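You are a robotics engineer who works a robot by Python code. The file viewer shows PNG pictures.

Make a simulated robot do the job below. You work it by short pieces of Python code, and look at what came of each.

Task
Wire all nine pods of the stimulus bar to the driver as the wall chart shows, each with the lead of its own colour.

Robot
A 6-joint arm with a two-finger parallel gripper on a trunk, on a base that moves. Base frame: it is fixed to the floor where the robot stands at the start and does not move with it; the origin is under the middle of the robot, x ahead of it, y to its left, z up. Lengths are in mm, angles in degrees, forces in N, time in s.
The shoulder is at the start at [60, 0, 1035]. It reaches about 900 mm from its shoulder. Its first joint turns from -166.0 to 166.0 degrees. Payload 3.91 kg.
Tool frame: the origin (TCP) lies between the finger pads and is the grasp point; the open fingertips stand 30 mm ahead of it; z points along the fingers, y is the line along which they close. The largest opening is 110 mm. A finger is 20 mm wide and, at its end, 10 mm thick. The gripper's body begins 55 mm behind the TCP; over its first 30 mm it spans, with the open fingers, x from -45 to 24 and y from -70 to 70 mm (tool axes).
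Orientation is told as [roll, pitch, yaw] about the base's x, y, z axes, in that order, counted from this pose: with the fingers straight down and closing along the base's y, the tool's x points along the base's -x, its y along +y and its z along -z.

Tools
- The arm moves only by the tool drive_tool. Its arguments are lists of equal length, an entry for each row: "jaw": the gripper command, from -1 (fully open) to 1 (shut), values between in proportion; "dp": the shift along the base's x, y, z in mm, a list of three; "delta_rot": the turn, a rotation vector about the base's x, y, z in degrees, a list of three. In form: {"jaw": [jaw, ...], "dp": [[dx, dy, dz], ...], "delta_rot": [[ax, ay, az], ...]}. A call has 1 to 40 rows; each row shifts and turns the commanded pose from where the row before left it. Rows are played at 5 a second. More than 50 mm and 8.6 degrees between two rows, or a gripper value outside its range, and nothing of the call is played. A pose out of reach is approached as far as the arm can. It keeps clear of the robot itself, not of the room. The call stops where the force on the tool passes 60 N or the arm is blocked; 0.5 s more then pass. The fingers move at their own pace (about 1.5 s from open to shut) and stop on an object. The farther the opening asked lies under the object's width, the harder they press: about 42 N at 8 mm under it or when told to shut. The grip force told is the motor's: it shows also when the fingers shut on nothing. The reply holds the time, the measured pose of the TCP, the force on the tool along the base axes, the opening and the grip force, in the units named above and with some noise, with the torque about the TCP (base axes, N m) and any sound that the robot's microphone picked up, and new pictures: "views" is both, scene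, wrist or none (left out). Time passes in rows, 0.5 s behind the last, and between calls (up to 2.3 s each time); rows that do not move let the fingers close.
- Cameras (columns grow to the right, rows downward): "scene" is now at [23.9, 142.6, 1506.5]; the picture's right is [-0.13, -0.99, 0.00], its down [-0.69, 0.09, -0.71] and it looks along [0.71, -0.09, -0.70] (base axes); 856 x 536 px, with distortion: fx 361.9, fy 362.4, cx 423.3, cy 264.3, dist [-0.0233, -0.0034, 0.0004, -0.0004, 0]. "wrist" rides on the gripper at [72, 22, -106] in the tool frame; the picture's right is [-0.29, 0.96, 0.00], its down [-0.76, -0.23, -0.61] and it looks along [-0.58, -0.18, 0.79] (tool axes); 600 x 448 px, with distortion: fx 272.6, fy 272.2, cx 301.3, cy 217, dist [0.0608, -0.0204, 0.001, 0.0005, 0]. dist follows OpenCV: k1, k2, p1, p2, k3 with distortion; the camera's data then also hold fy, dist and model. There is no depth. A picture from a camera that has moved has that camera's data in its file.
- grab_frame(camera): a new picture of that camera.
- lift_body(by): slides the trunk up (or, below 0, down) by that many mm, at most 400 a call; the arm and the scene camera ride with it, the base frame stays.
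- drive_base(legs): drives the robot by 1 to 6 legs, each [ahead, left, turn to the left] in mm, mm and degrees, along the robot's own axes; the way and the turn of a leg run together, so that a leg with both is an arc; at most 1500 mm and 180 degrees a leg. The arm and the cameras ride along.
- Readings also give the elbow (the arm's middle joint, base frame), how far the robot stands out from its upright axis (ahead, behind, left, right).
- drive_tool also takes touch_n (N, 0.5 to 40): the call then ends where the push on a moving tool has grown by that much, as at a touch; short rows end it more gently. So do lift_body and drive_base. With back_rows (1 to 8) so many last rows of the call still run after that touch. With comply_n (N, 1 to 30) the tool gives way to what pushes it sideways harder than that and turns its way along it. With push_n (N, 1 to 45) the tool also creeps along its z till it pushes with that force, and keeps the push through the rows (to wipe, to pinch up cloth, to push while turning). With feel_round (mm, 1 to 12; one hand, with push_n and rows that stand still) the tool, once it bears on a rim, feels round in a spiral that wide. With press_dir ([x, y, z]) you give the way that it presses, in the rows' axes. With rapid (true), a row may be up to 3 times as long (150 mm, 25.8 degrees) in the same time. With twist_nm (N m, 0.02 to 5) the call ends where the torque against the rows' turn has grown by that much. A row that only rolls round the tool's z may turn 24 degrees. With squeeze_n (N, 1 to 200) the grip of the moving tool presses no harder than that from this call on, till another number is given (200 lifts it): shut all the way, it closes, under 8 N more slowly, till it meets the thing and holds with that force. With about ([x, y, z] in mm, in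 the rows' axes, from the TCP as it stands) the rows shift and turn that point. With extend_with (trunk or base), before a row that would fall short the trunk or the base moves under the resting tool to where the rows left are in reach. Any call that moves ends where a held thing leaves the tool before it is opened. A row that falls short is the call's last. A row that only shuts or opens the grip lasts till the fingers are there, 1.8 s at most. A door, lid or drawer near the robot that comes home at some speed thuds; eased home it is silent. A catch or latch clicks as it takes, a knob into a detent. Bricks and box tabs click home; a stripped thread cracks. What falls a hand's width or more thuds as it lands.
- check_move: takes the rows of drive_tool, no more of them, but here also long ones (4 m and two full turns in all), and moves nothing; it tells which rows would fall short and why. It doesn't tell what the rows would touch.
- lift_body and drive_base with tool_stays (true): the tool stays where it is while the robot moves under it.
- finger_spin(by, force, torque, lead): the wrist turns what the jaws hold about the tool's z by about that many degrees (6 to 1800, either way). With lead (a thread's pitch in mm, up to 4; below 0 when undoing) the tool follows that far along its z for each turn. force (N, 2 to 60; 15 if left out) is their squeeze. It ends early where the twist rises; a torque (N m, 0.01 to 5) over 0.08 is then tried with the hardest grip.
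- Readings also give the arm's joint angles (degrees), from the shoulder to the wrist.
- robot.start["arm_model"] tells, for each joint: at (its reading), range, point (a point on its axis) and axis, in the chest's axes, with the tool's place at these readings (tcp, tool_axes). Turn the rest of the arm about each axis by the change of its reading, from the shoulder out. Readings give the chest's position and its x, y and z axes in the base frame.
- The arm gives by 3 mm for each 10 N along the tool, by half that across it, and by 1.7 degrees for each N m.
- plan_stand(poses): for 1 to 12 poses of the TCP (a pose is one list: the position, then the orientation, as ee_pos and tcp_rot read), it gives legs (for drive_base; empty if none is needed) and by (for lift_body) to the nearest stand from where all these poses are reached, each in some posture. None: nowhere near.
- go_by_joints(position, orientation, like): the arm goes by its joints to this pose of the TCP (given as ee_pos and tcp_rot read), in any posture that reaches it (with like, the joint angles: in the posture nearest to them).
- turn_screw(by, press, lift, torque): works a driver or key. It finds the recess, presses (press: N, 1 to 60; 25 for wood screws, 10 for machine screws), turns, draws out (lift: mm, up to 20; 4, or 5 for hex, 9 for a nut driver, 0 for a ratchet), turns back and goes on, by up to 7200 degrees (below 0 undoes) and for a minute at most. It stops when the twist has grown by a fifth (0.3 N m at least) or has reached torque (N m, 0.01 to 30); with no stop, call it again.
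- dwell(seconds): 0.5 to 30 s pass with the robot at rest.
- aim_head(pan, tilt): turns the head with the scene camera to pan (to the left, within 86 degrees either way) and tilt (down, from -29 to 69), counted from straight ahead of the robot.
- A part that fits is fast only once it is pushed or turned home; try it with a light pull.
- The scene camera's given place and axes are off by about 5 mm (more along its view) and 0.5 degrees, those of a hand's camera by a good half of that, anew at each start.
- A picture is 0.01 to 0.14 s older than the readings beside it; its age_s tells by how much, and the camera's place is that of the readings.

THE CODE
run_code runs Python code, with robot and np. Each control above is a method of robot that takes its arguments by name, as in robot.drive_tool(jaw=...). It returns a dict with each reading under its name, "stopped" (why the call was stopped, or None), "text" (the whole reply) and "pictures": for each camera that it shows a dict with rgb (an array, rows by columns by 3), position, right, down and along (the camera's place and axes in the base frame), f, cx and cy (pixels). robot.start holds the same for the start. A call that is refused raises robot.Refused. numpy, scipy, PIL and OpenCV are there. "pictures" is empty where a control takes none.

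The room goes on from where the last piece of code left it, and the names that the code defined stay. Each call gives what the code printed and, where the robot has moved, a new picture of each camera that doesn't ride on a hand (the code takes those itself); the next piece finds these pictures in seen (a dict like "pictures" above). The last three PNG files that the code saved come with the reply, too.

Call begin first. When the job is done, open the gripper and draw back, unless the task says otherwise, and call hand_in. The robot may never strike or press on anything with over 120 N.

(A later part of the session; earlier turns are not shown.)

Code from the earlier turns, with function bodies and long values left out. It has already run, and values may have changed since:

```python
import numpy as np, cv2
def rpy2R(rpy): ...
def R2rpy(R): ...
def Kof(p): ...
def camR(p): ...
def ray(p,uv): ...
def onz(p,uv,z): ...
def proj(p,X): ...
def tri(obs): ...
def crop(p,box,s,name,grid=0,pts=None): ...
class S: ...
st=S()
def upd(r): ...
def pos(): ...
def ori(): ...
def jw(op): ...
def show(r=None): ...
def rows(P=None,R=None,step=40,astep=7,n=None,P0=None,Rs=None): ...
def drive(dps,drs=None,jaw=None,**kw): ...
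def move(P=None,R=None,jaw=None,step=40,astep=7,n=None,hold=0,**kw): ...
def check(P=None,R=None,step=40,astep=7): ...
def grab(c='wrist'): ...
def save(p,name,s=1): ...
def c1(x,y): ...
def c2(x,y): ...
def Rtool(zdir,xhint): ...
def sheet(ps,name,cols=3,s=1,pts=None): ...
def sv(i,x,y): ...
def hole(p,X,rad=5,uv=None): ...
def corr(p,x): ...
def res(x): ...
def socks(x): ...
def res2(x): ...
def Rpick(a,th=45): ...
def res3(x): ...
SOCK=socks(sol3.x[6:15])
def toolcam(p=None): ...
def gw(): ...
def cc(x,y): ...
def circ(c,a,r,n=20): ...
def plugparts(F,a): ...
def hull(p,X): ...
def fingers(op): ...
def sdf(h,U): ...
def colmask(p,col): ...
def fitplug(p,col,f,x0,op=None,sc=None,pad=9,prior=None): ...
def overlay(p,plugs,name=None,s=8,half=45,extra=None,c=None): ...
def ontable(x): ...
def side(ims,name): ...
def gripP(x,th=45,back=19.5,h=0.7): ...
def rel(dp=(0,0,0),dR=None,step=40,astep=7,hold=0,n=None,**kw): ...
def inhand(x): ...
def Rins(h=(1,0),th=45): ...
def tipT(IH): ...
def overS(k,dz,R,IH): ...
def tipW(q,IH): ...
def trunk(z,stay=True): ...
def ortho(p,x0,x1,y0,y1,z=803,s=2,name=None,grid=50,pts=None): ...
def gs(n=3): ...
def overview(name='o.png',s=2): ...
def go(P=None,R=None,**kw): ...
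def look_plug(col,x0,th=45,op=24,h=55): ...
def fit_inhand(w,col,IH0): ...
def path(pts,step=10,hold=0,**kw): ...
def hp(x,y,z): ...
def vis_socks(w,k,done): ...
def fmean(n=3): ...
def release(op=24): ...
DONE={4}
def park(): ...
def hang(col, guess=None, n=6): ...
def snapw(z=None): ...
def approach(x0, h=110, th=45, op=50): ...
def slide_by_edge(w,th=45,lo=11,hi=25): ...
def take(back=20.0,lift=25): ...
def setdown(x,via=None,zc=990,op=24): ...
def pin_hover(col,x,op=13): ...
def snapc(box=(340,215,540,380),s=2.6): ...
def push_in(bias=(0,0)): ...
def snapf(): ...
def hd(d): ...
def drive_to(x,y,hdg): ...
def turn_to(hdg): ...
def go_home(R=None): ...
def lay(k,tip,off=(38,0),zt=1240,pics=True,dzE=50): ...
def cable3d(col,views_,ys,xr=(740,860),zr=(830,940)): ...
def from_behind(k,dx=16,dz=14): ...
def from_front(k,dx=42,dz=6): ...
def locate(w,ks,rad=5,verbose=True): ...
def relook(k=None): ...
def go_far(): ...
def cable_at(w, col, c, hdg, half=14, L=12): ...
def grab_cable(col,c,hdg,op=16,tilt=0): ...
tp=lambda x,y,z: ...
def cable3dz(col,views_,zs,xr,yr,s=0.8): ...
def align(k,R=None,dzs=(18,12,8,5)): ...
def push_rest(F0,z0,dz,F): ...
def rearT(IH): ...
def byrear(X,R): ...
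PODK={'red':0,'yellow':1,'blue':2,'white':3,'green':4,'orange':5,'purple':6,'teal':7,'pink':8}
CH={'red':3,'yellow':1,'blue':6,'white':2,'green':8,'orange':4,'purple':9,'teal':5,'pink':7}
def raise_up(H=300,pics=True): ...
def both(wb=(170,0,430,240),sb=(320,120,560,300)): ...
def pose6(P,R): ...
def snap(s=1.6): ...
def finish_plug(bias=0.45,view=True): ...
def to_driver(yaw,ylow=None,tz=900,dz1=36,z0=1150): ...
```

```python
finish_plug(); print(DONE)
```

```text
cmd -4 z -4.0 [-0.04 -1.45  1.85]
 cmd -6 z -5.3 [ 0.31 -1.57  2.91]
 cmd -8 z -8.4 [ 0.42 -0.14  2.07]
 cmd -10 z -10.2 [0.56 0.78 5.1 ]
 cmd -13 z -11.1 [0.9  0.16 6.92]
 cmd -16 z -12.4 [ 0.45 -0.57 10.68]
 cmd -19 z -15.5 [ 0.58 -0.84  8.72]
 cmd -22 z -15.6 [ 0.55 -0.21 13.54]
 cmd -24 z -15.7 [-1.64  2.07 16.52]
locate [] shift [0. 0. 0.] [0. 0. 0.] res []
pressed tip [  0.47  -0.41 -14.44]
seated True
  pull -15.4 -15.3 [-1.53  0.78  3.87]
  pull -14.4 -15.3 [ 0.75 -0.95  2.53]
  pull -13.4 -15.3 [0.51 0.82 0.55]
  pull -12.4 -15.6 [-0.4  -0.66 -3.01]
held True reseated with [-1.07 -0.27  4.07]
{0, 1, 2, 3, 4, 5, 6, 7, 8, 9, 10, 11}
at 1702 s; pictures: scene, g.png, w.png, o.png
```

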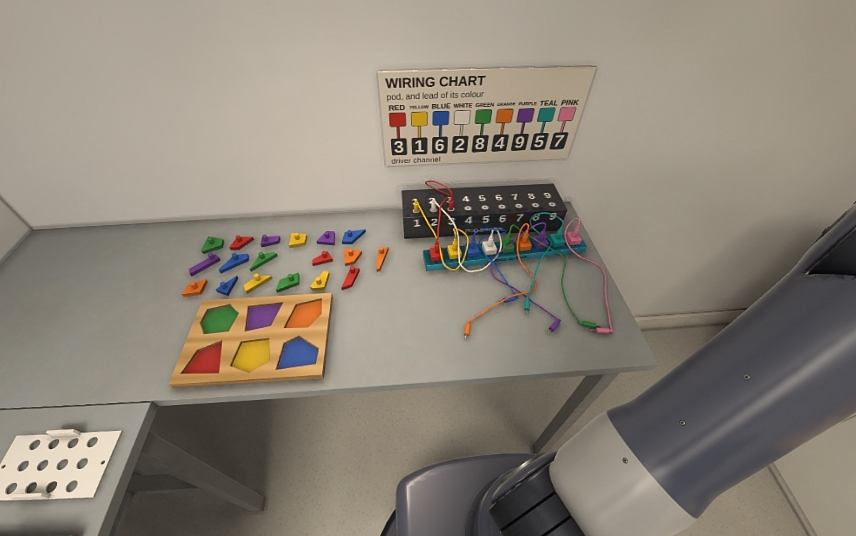

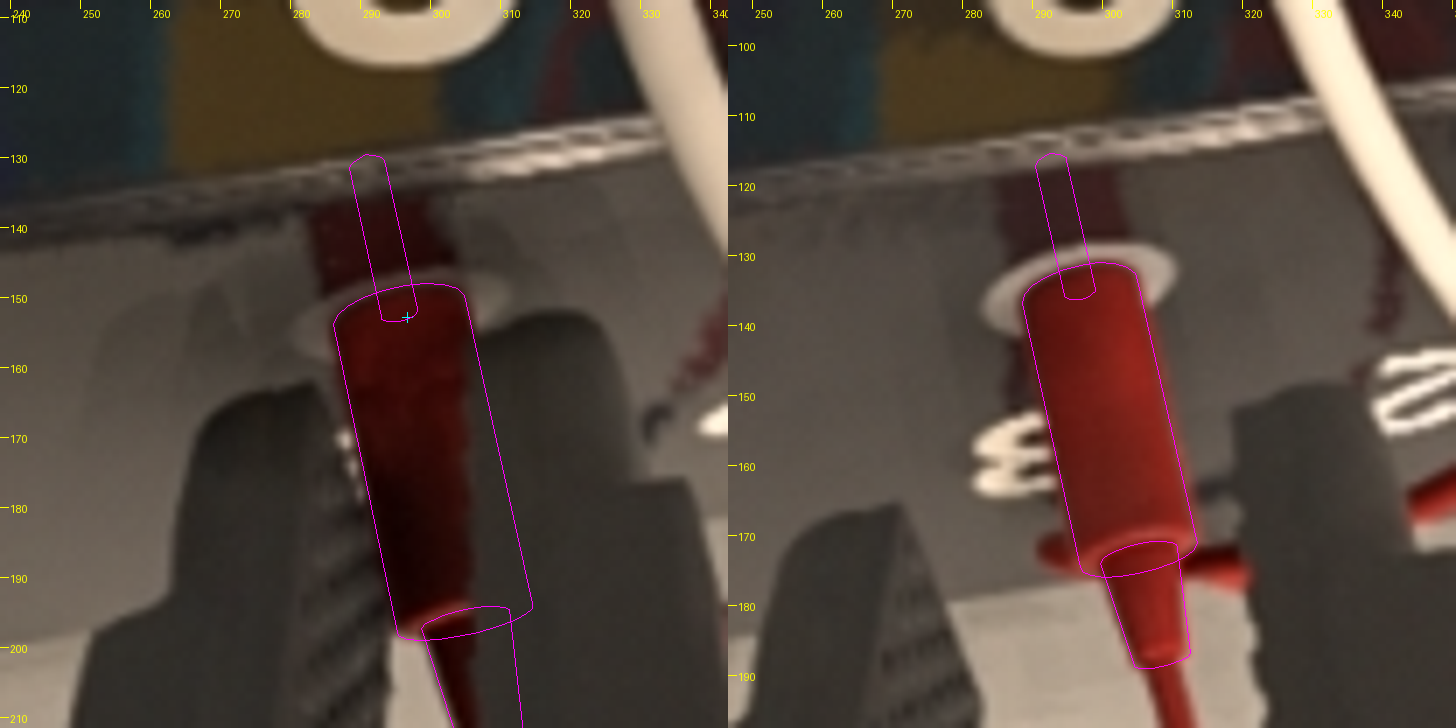

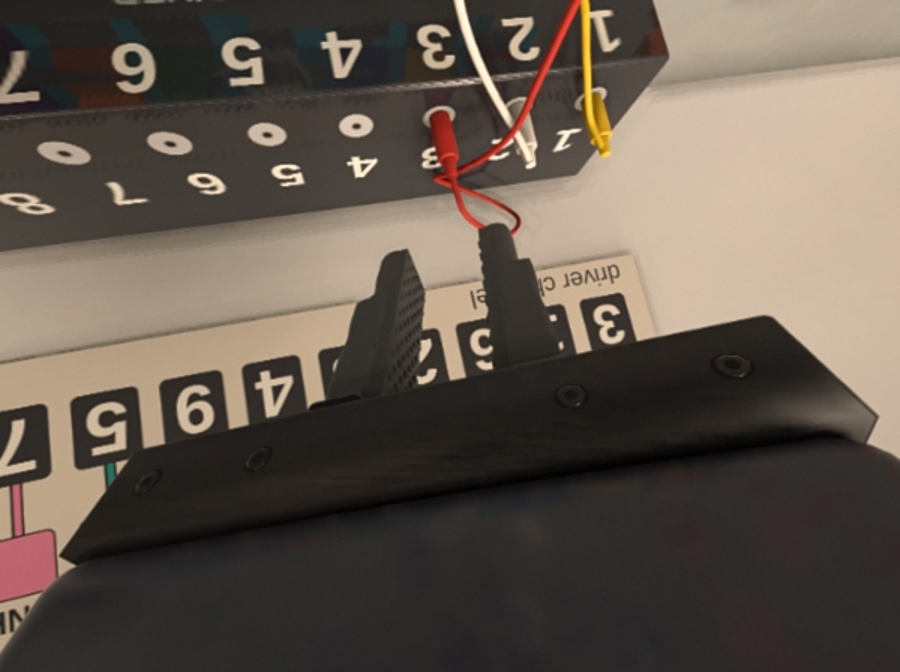

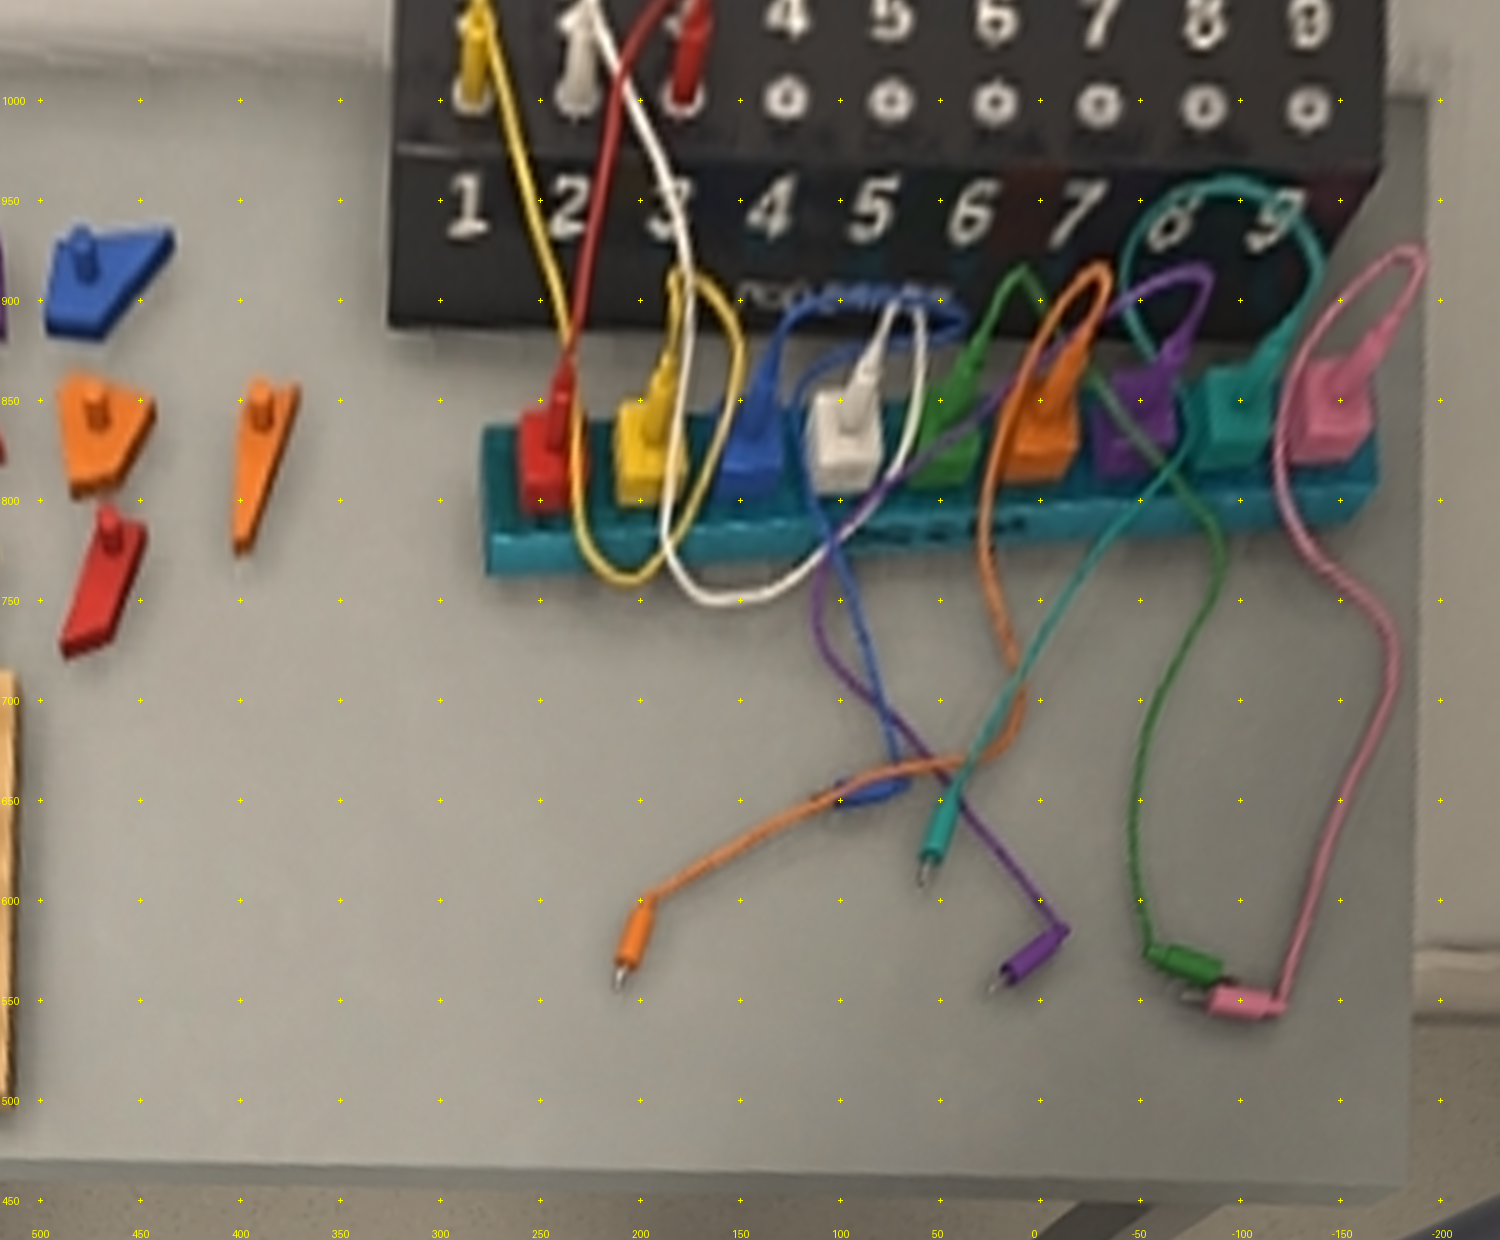

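```python
drive_to(138,70,0); print(st.r['robot x, y, heading'])
x0=[616,55,163]
approach(x0,h=90); look_plug('teal',x0,op=17); save(gw(),'w.png',1.5)
```

```text
[138.6, 71.3, -0.2]
t 1709.6 pos [647.8, 45.5, 919.8] rot [-0.1, 45.1, -17.1] F [0.3, 0.0, -0.3] T [-0.01, 0.0, 0.03] op 50.5 gf 0.1 stop None q [6.2, 60.4, 0.0, 55.4, 7.8, 108.5, 10.0] []
far fit [615.2   55.35 160.58] 0.9817683689750695
near fit [616.05  55.06 160.07] 0.9776362126256114
at 1712 s; pictures: scene, f.png, w.png
```

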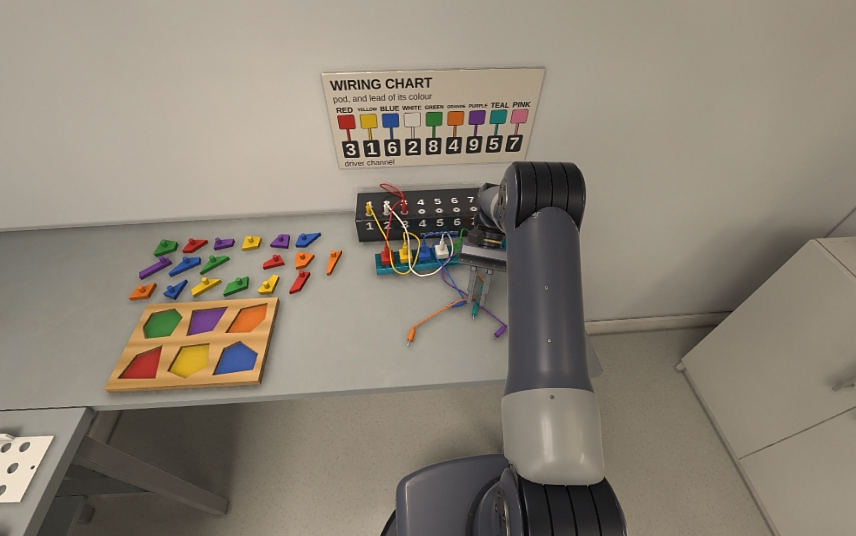

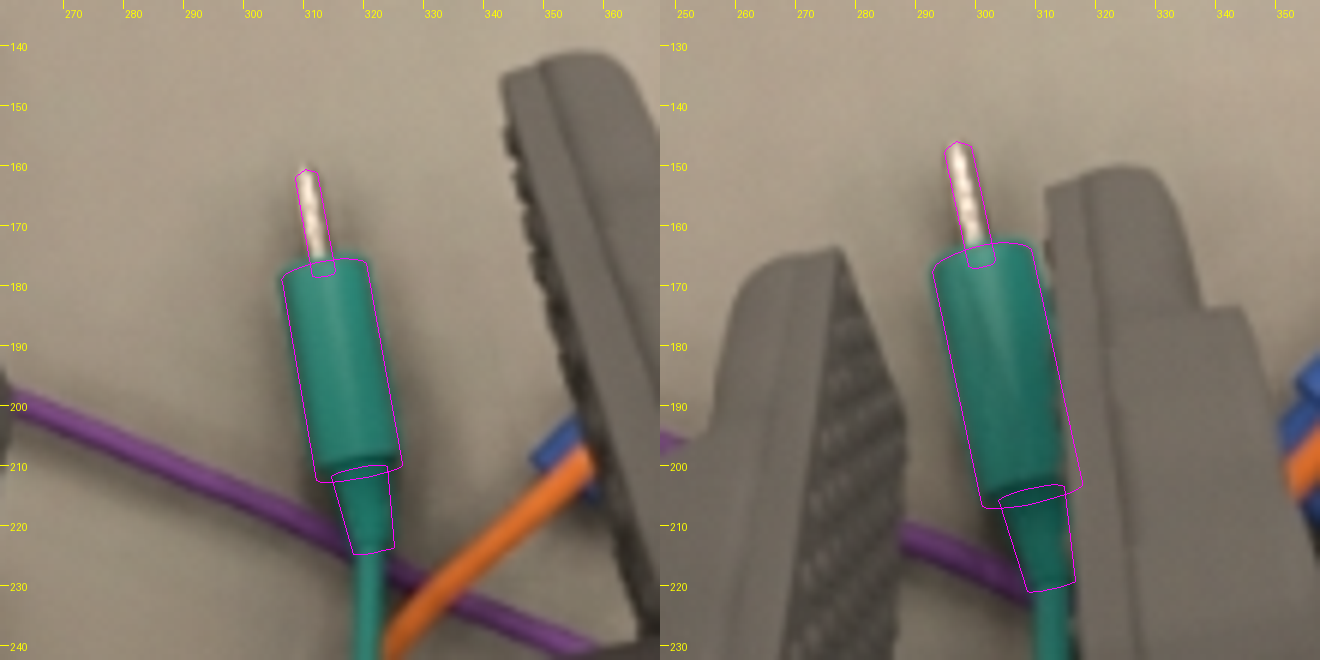

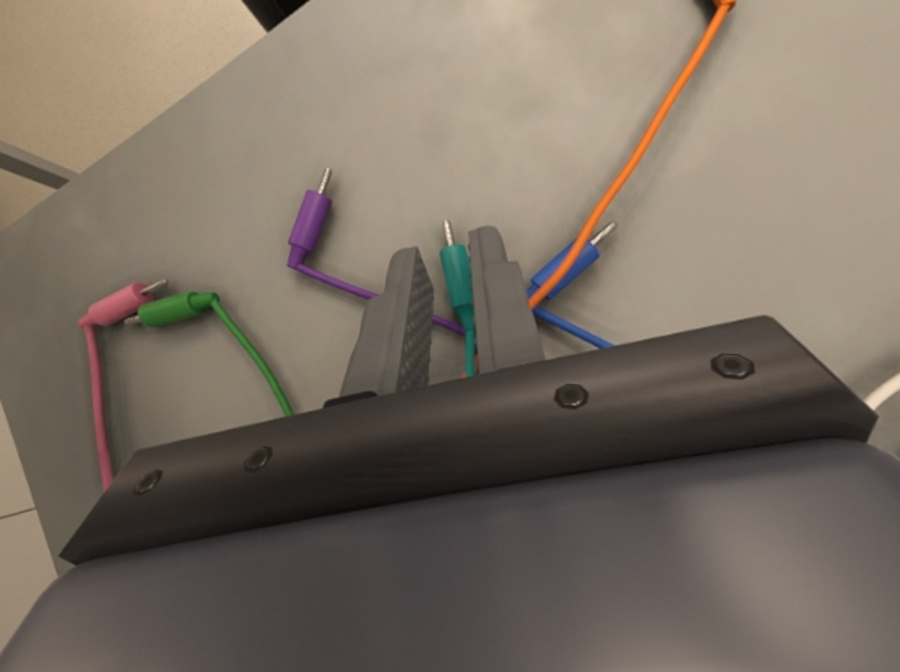

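```python
take(back=19)
```

```text
STOPPED stopped in row 11: the force on the tool changed by as much as was asked; the commanded pose now lies on the row's line, as far along as the tool got
touch True [0.37, 0.3, -0.28] corner height -0.6 0.8
opening 10.4 [-0.4, -0.1, 0.4]
in hand [20.3  5.4  0.   0.1] op 10.4
at 1719 s; pictures: scene, g.png
```

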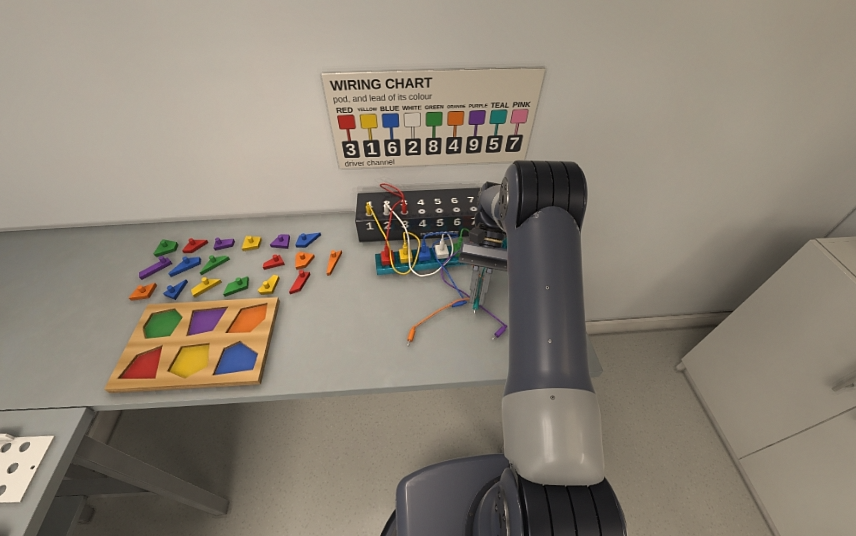

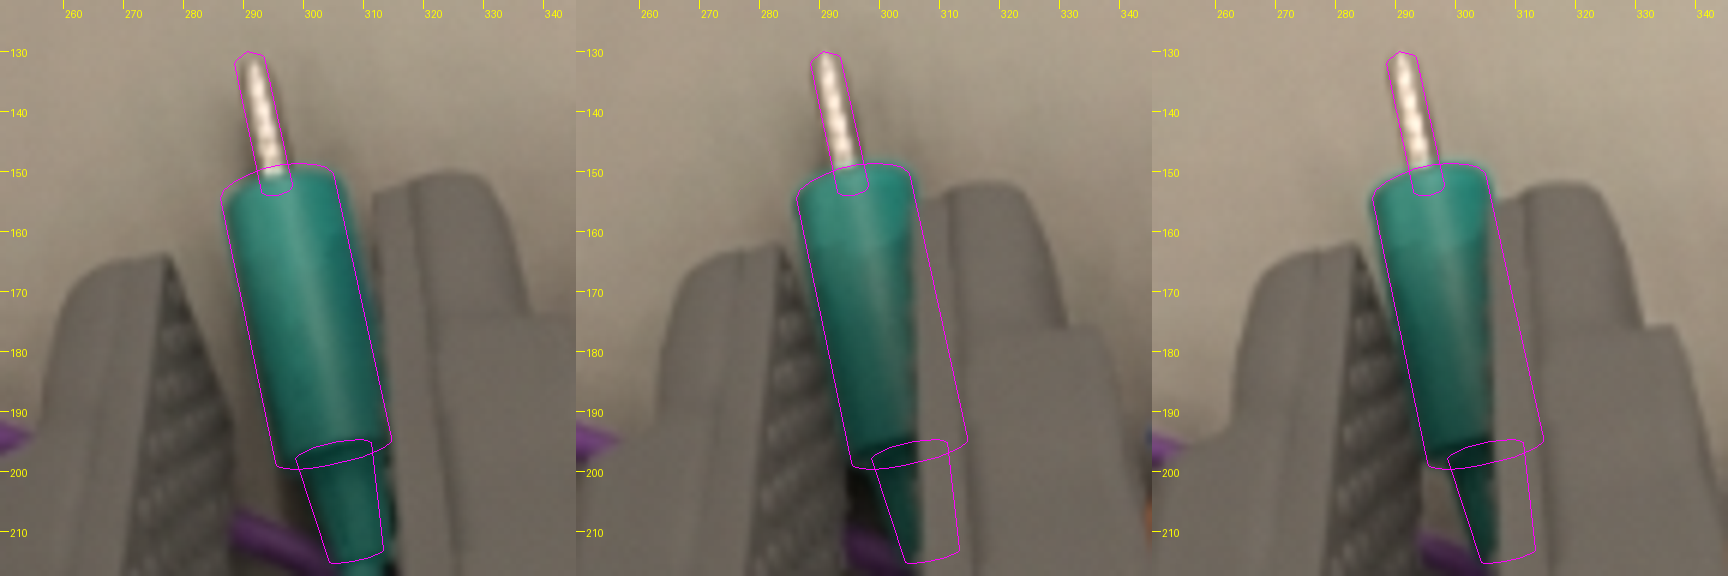

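```python
raise_up(H=290)
```

```text
[679.  19. 940.] 170
[-0.5, -0.3, -0.4]
[ 727.  -17. 1067.] 213
[0.6, 0.0, -0.4]
[ 795.  -76. 1168.] 290
[0.1, -0.4, 0.3]
at 1730 s; pictures: scene, s.png, w.png
```

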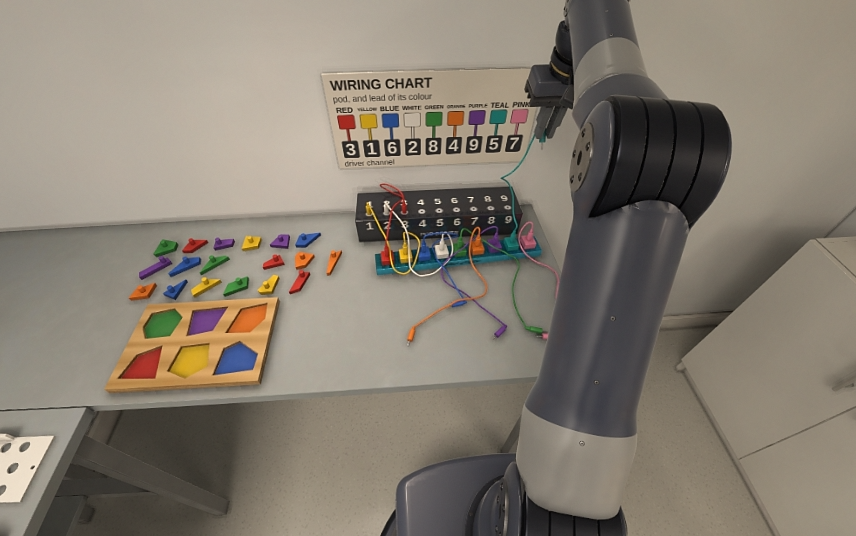

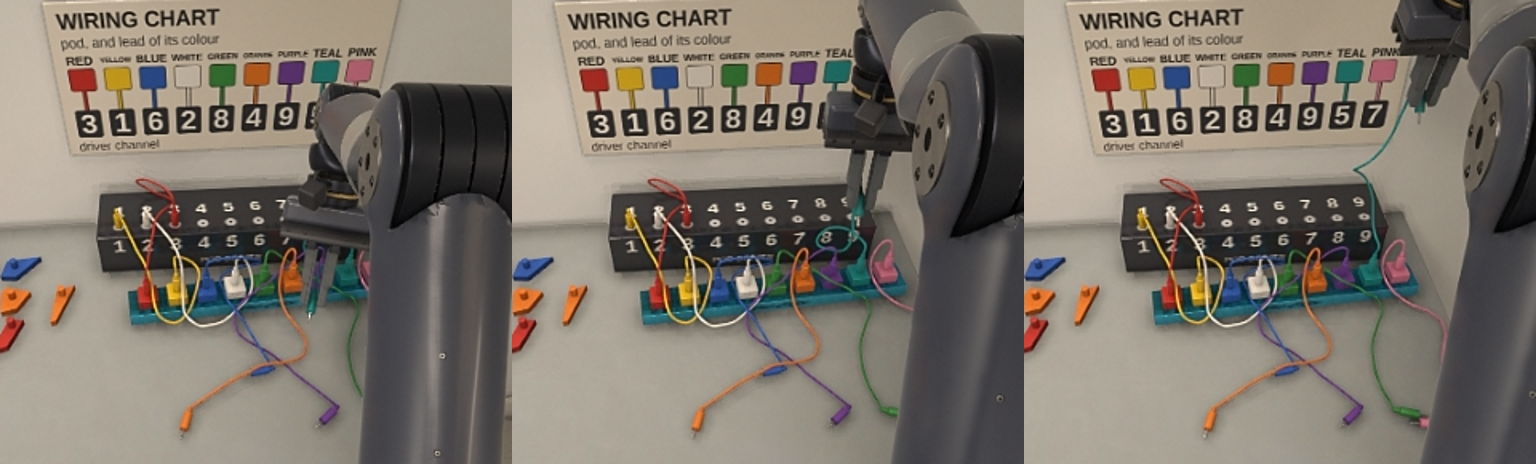

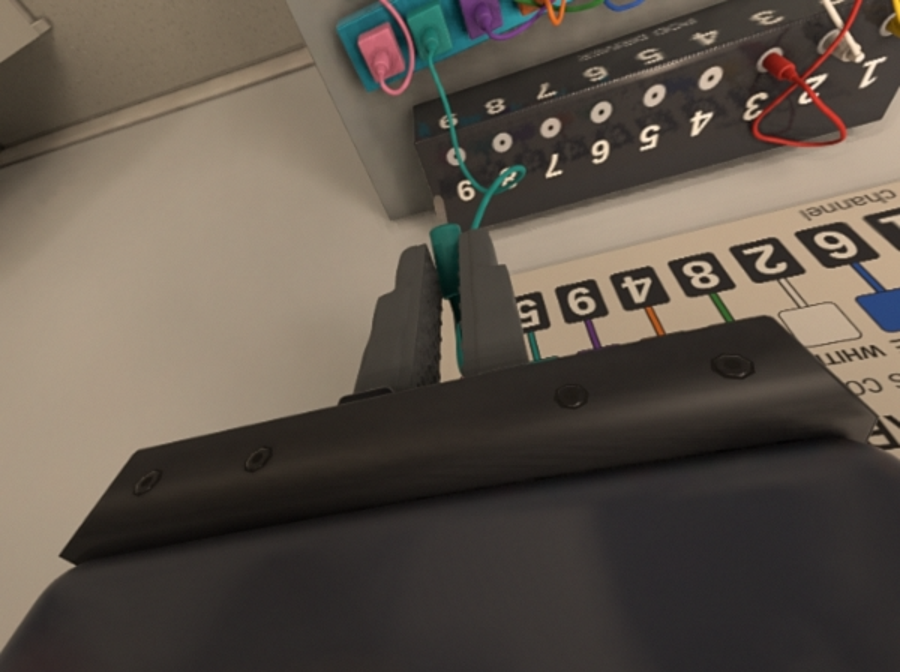

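```python
to_driver(-35,ylow=0,dz1=42,z0=1130)
```

```text
t 1747.3 pos [880.8, 116.8, 952.4] rot [-0.5, -45.1, -34.8] F [0.0, 0.8, -0.8] T [0.01, 0.03, 0.02] op 10.4 gf 42.0 stop None q [-13.2, 47.7, 0.0, 49.5, -39.5, 56.2, 62.6] []
at 1747 s; pictures: scene, g.png, w.png
```

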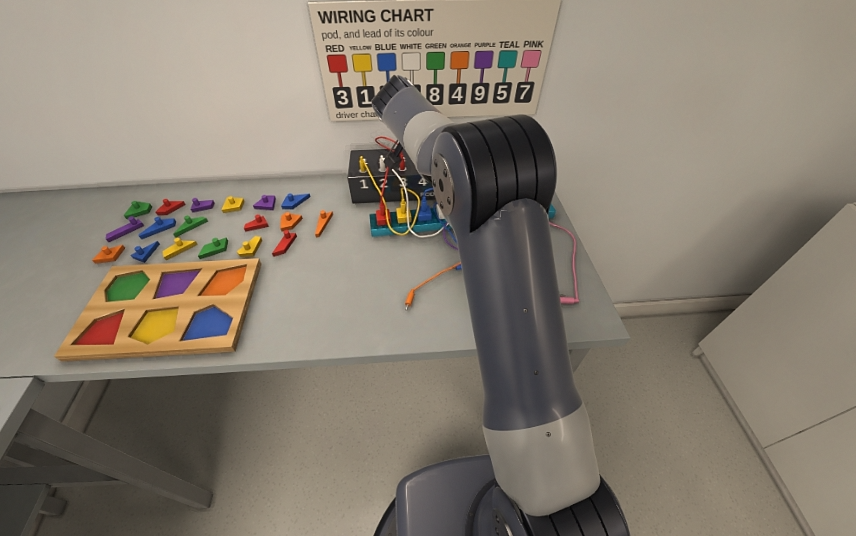

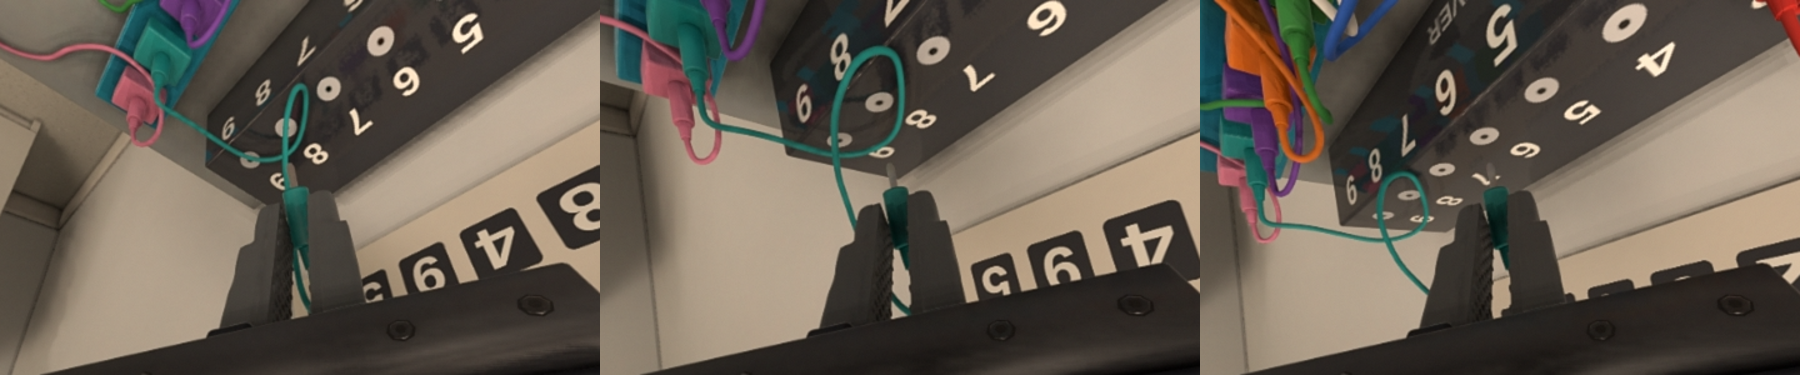

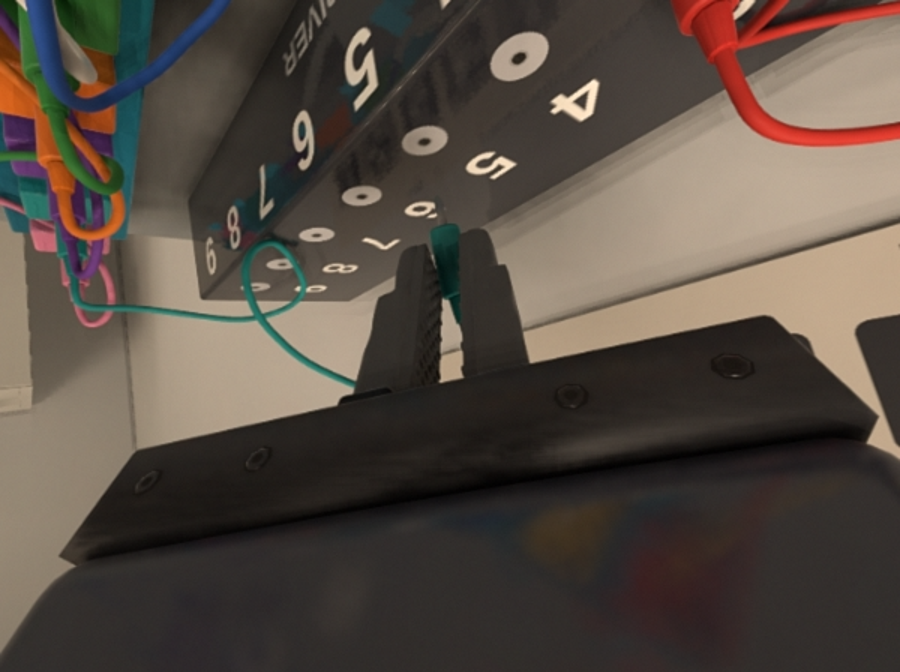

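```python
align(13,st.Rd)
```

```text
tip-socket [-0.14 -0.42 17.85] filtered [-0.14 -0.42 17.85] [12, 13, 14] F [-0.2, -0.6, -1.0]
tip-socket [ 0.23  0.2  11.84] filtered [ 0.36  0.14 11.92] [12, 13, 14, 15] F [0.1, -0.3, -0.8]
tip-socket [ 0.23 -0.43  7.86] filtered [ 0.41 -0.3   7.95] [12, 13, 14] F [0.5, -0.4, 0.4]
tip-socket [ 0.32 -0.03  5.18] filtered [ 0.46 -0.02  5.04] [12, 13, 14] F [-0.4, 0.0, 0.4]
at 1752 s; pictures: scene, f.png, w.png
```

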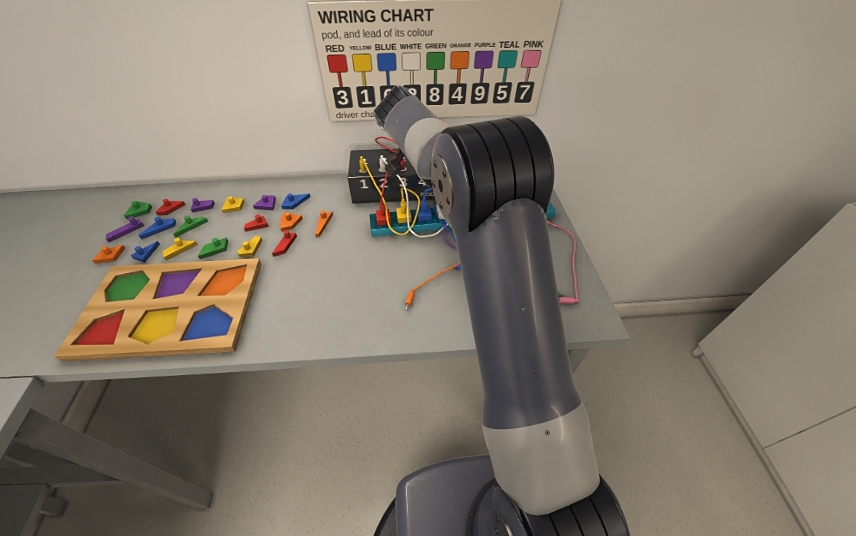

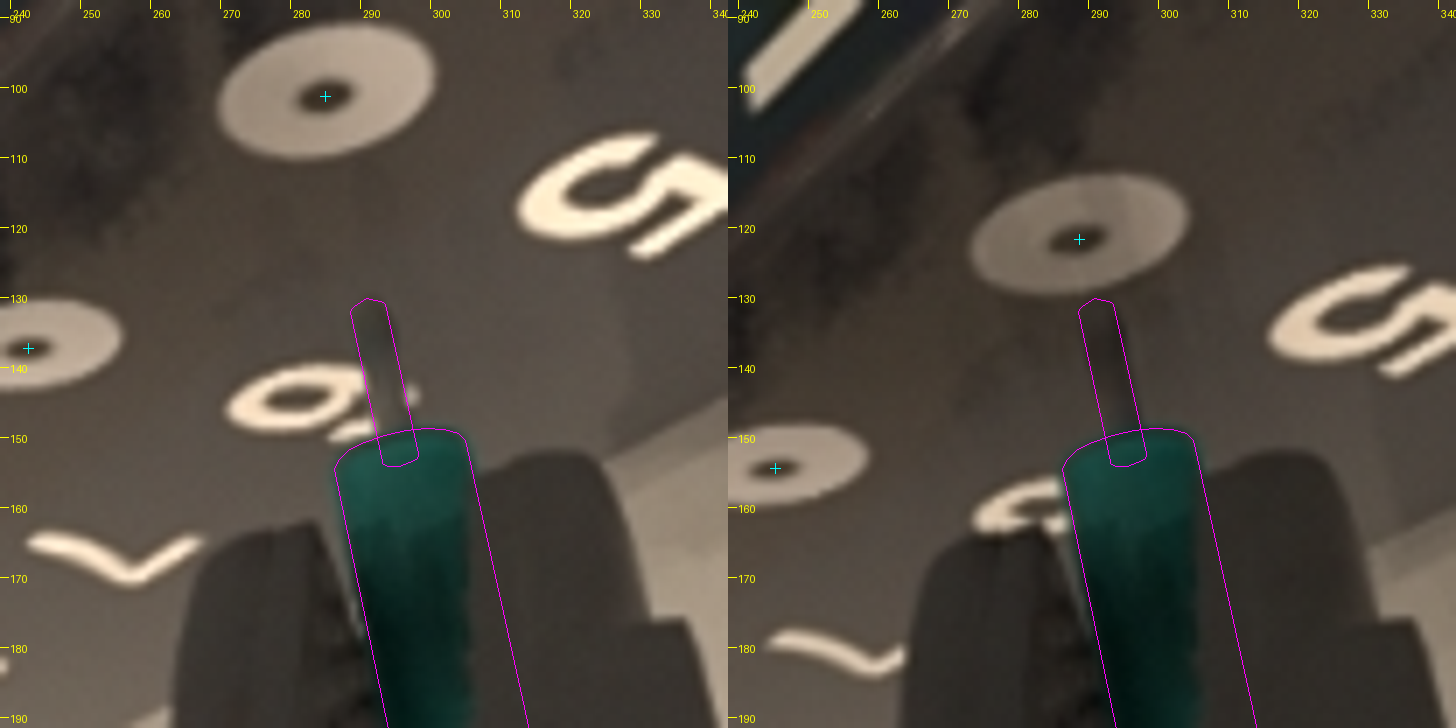

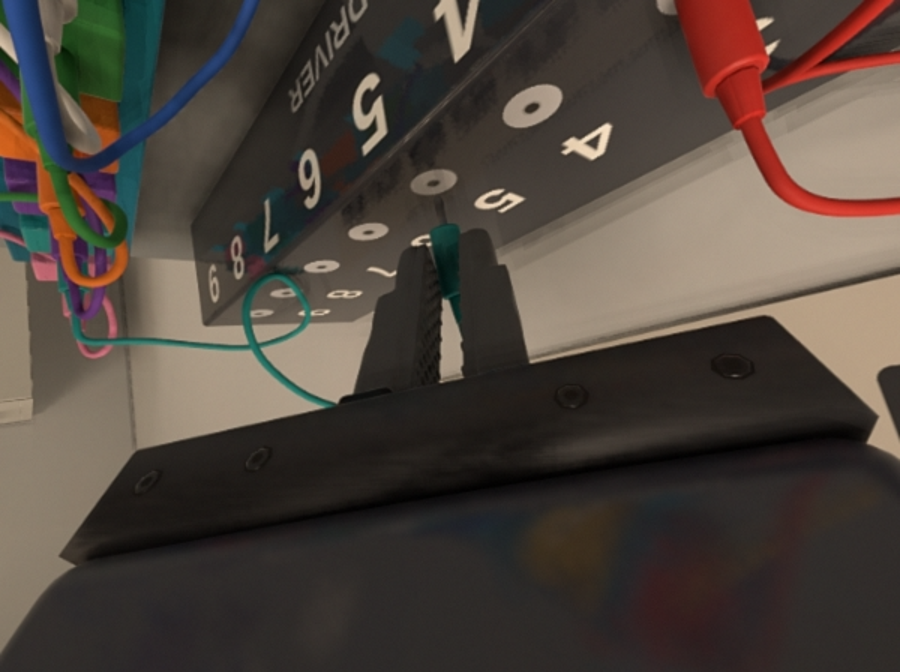

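```python
finish_plug(); print(DONE)
```

```text
cmd -4 z -4.6 [ 0.48 -0.71  1.12]
 cmd -6 z -5.9 [-0.03 -2.06  2.45]
 cmd -8 z -6.4 [ 0.44 -0.42  2.55]
 cmd -10 z -7.5 [0.05 0.6  3.78]
 cmd -13 z -10.5 [0.46 0.41 6.44]
 cmd -16 z -11.2 [ 0.61 -0.48  9.77]
 cmd -19 z -15.3 [1.27 0.43 7.88]
 cmd -22 z -15.4 [ 0.7   0.06 12.62]
 cmd -24 z -15.5 [-1.58 -0.54 16.71]
locate [] shift [0. 0. 0.] [0. 0. 0.] res []
pressed tip [  0.54  -0.91 -14.61]
seated True
  pull -15.1 -15.2 [-0.63  0.27  2.15]
  pull -14.1 -15.1 [0.59 1.14 0.27]
  pull -13.1 -15.0 [ 0.58  1.58 -3.3 ]
held True reseated with [0.03 0.8  4.35]
{0, 1, 2, 3, 4, 5, 6, 7, 8, 9, 10, 11, 13}
at 1787 s; pictures: scene, g.png, w.png, o.png
```

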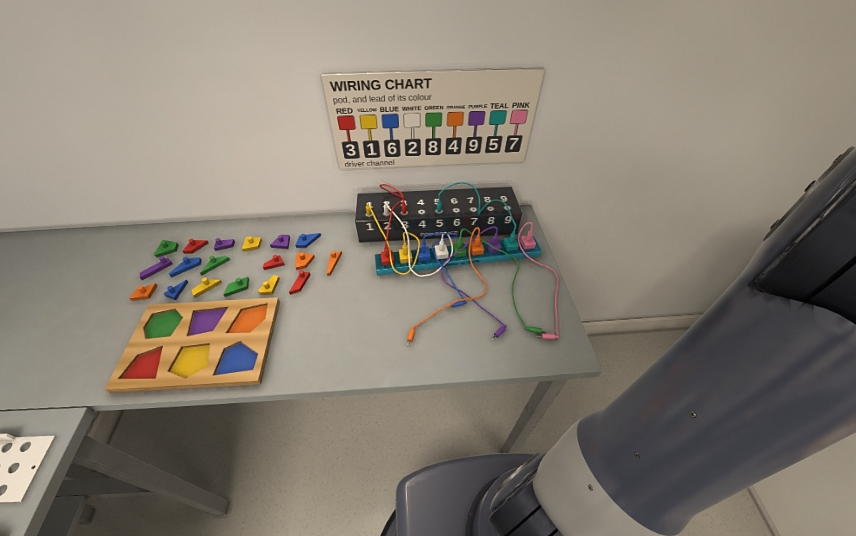

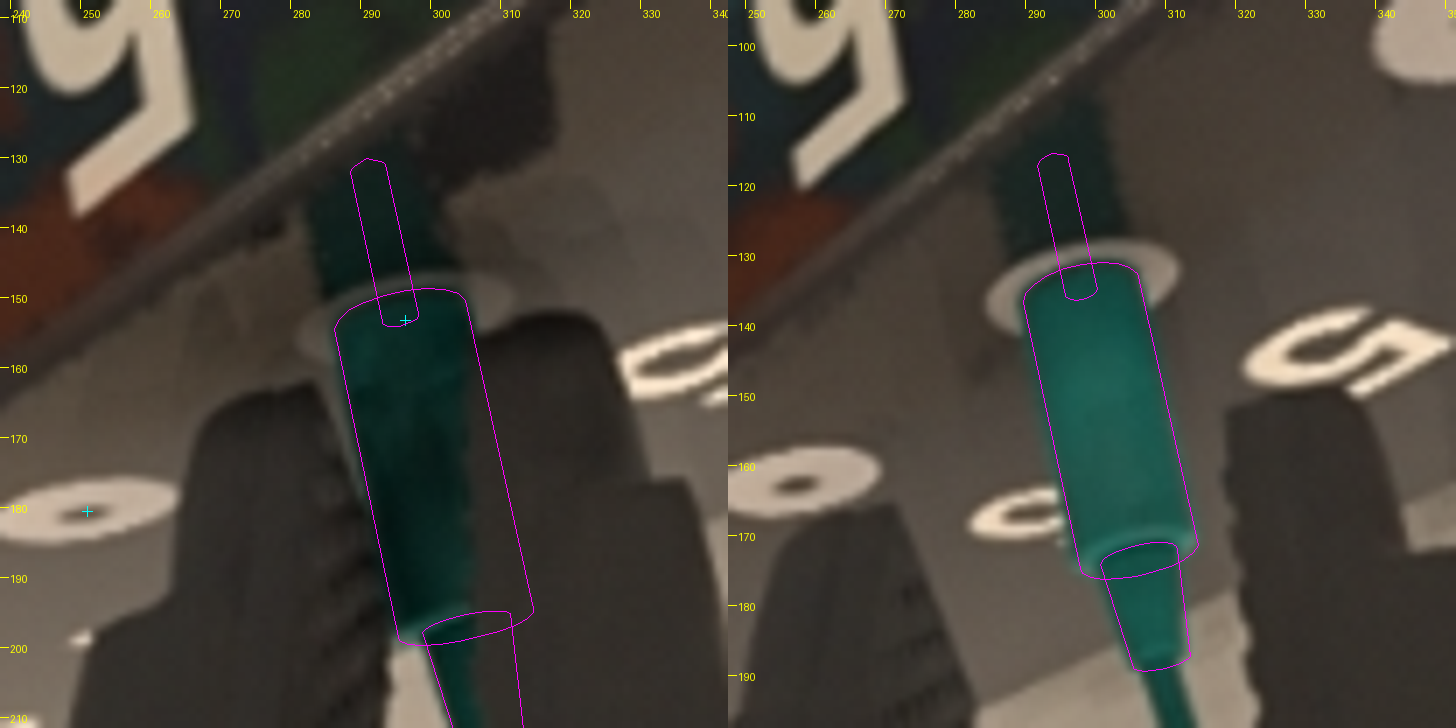

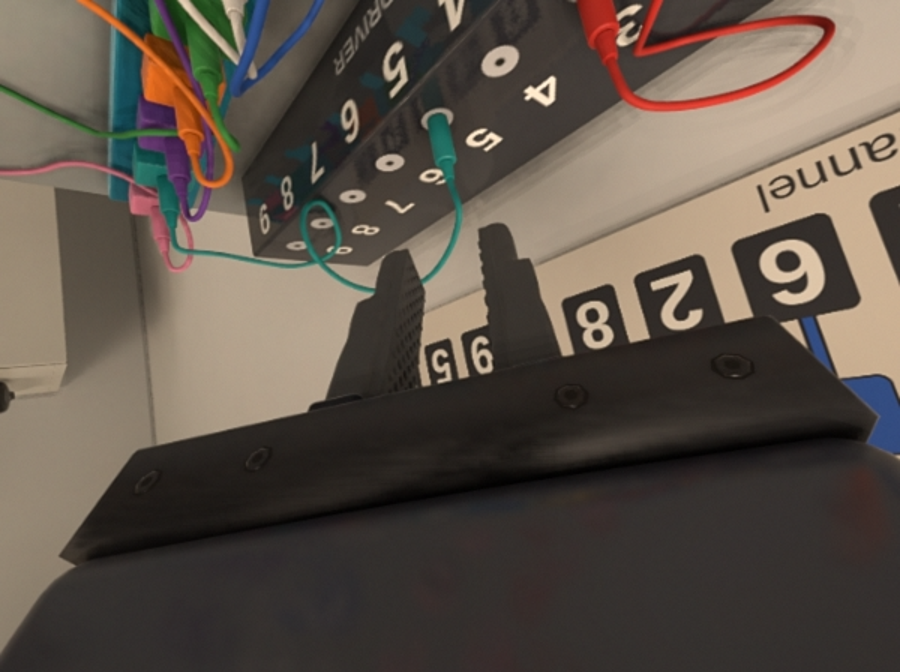

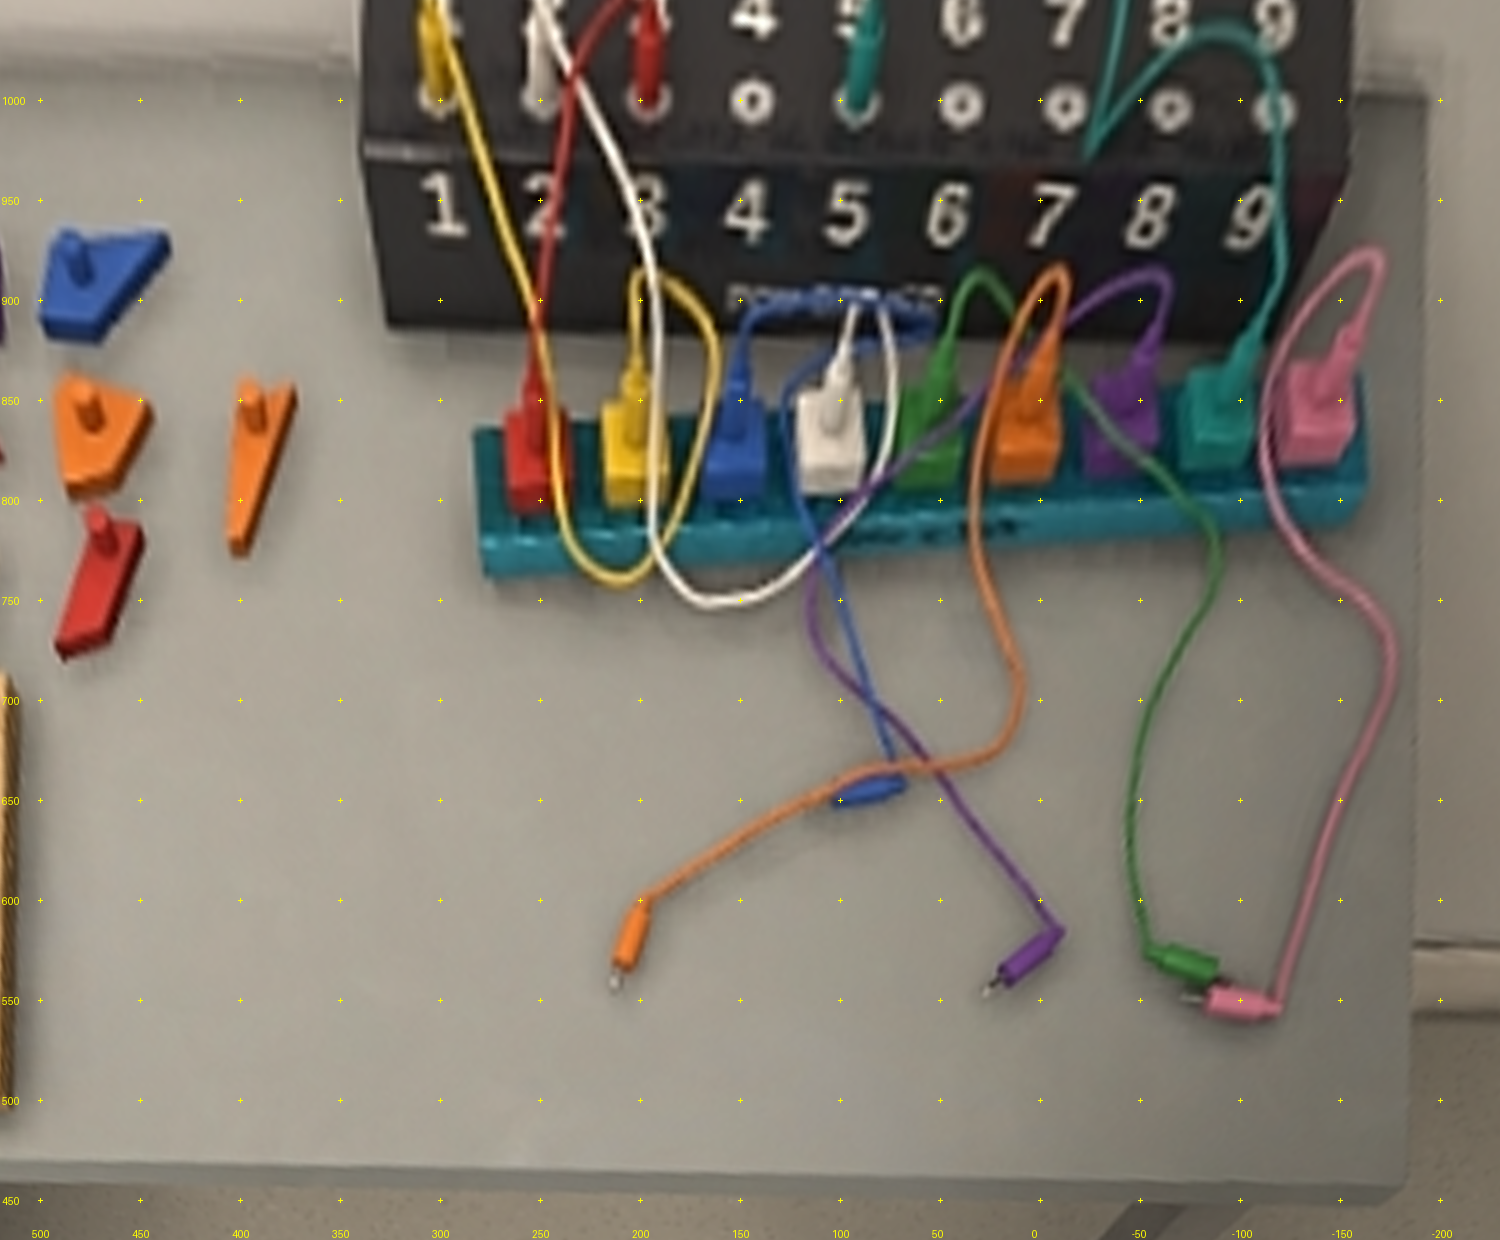

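```python
x0=[563,207,163]
approach(x0,h=95); look_plug('orange',x0,op=22)
```

```text
t 1793.7 pos [594.7, 196.9, 924.3] rot [0.2, 45.2, -16.5] F [0.6, -0.2, 0.2] T [0.02, -0.02, -0.02] op 50.8 gf 0.1 stop None q [-9.4, 53.7, 0.0, 68.7, 18.2, 99.4, 21.7] []
far fit [563.92 204.63 160.57] 0.9983786676957356
near fit [562.27 206.22 159.68] 0.9862544904281567
at 1796 s; pictures: scene, f.png
```

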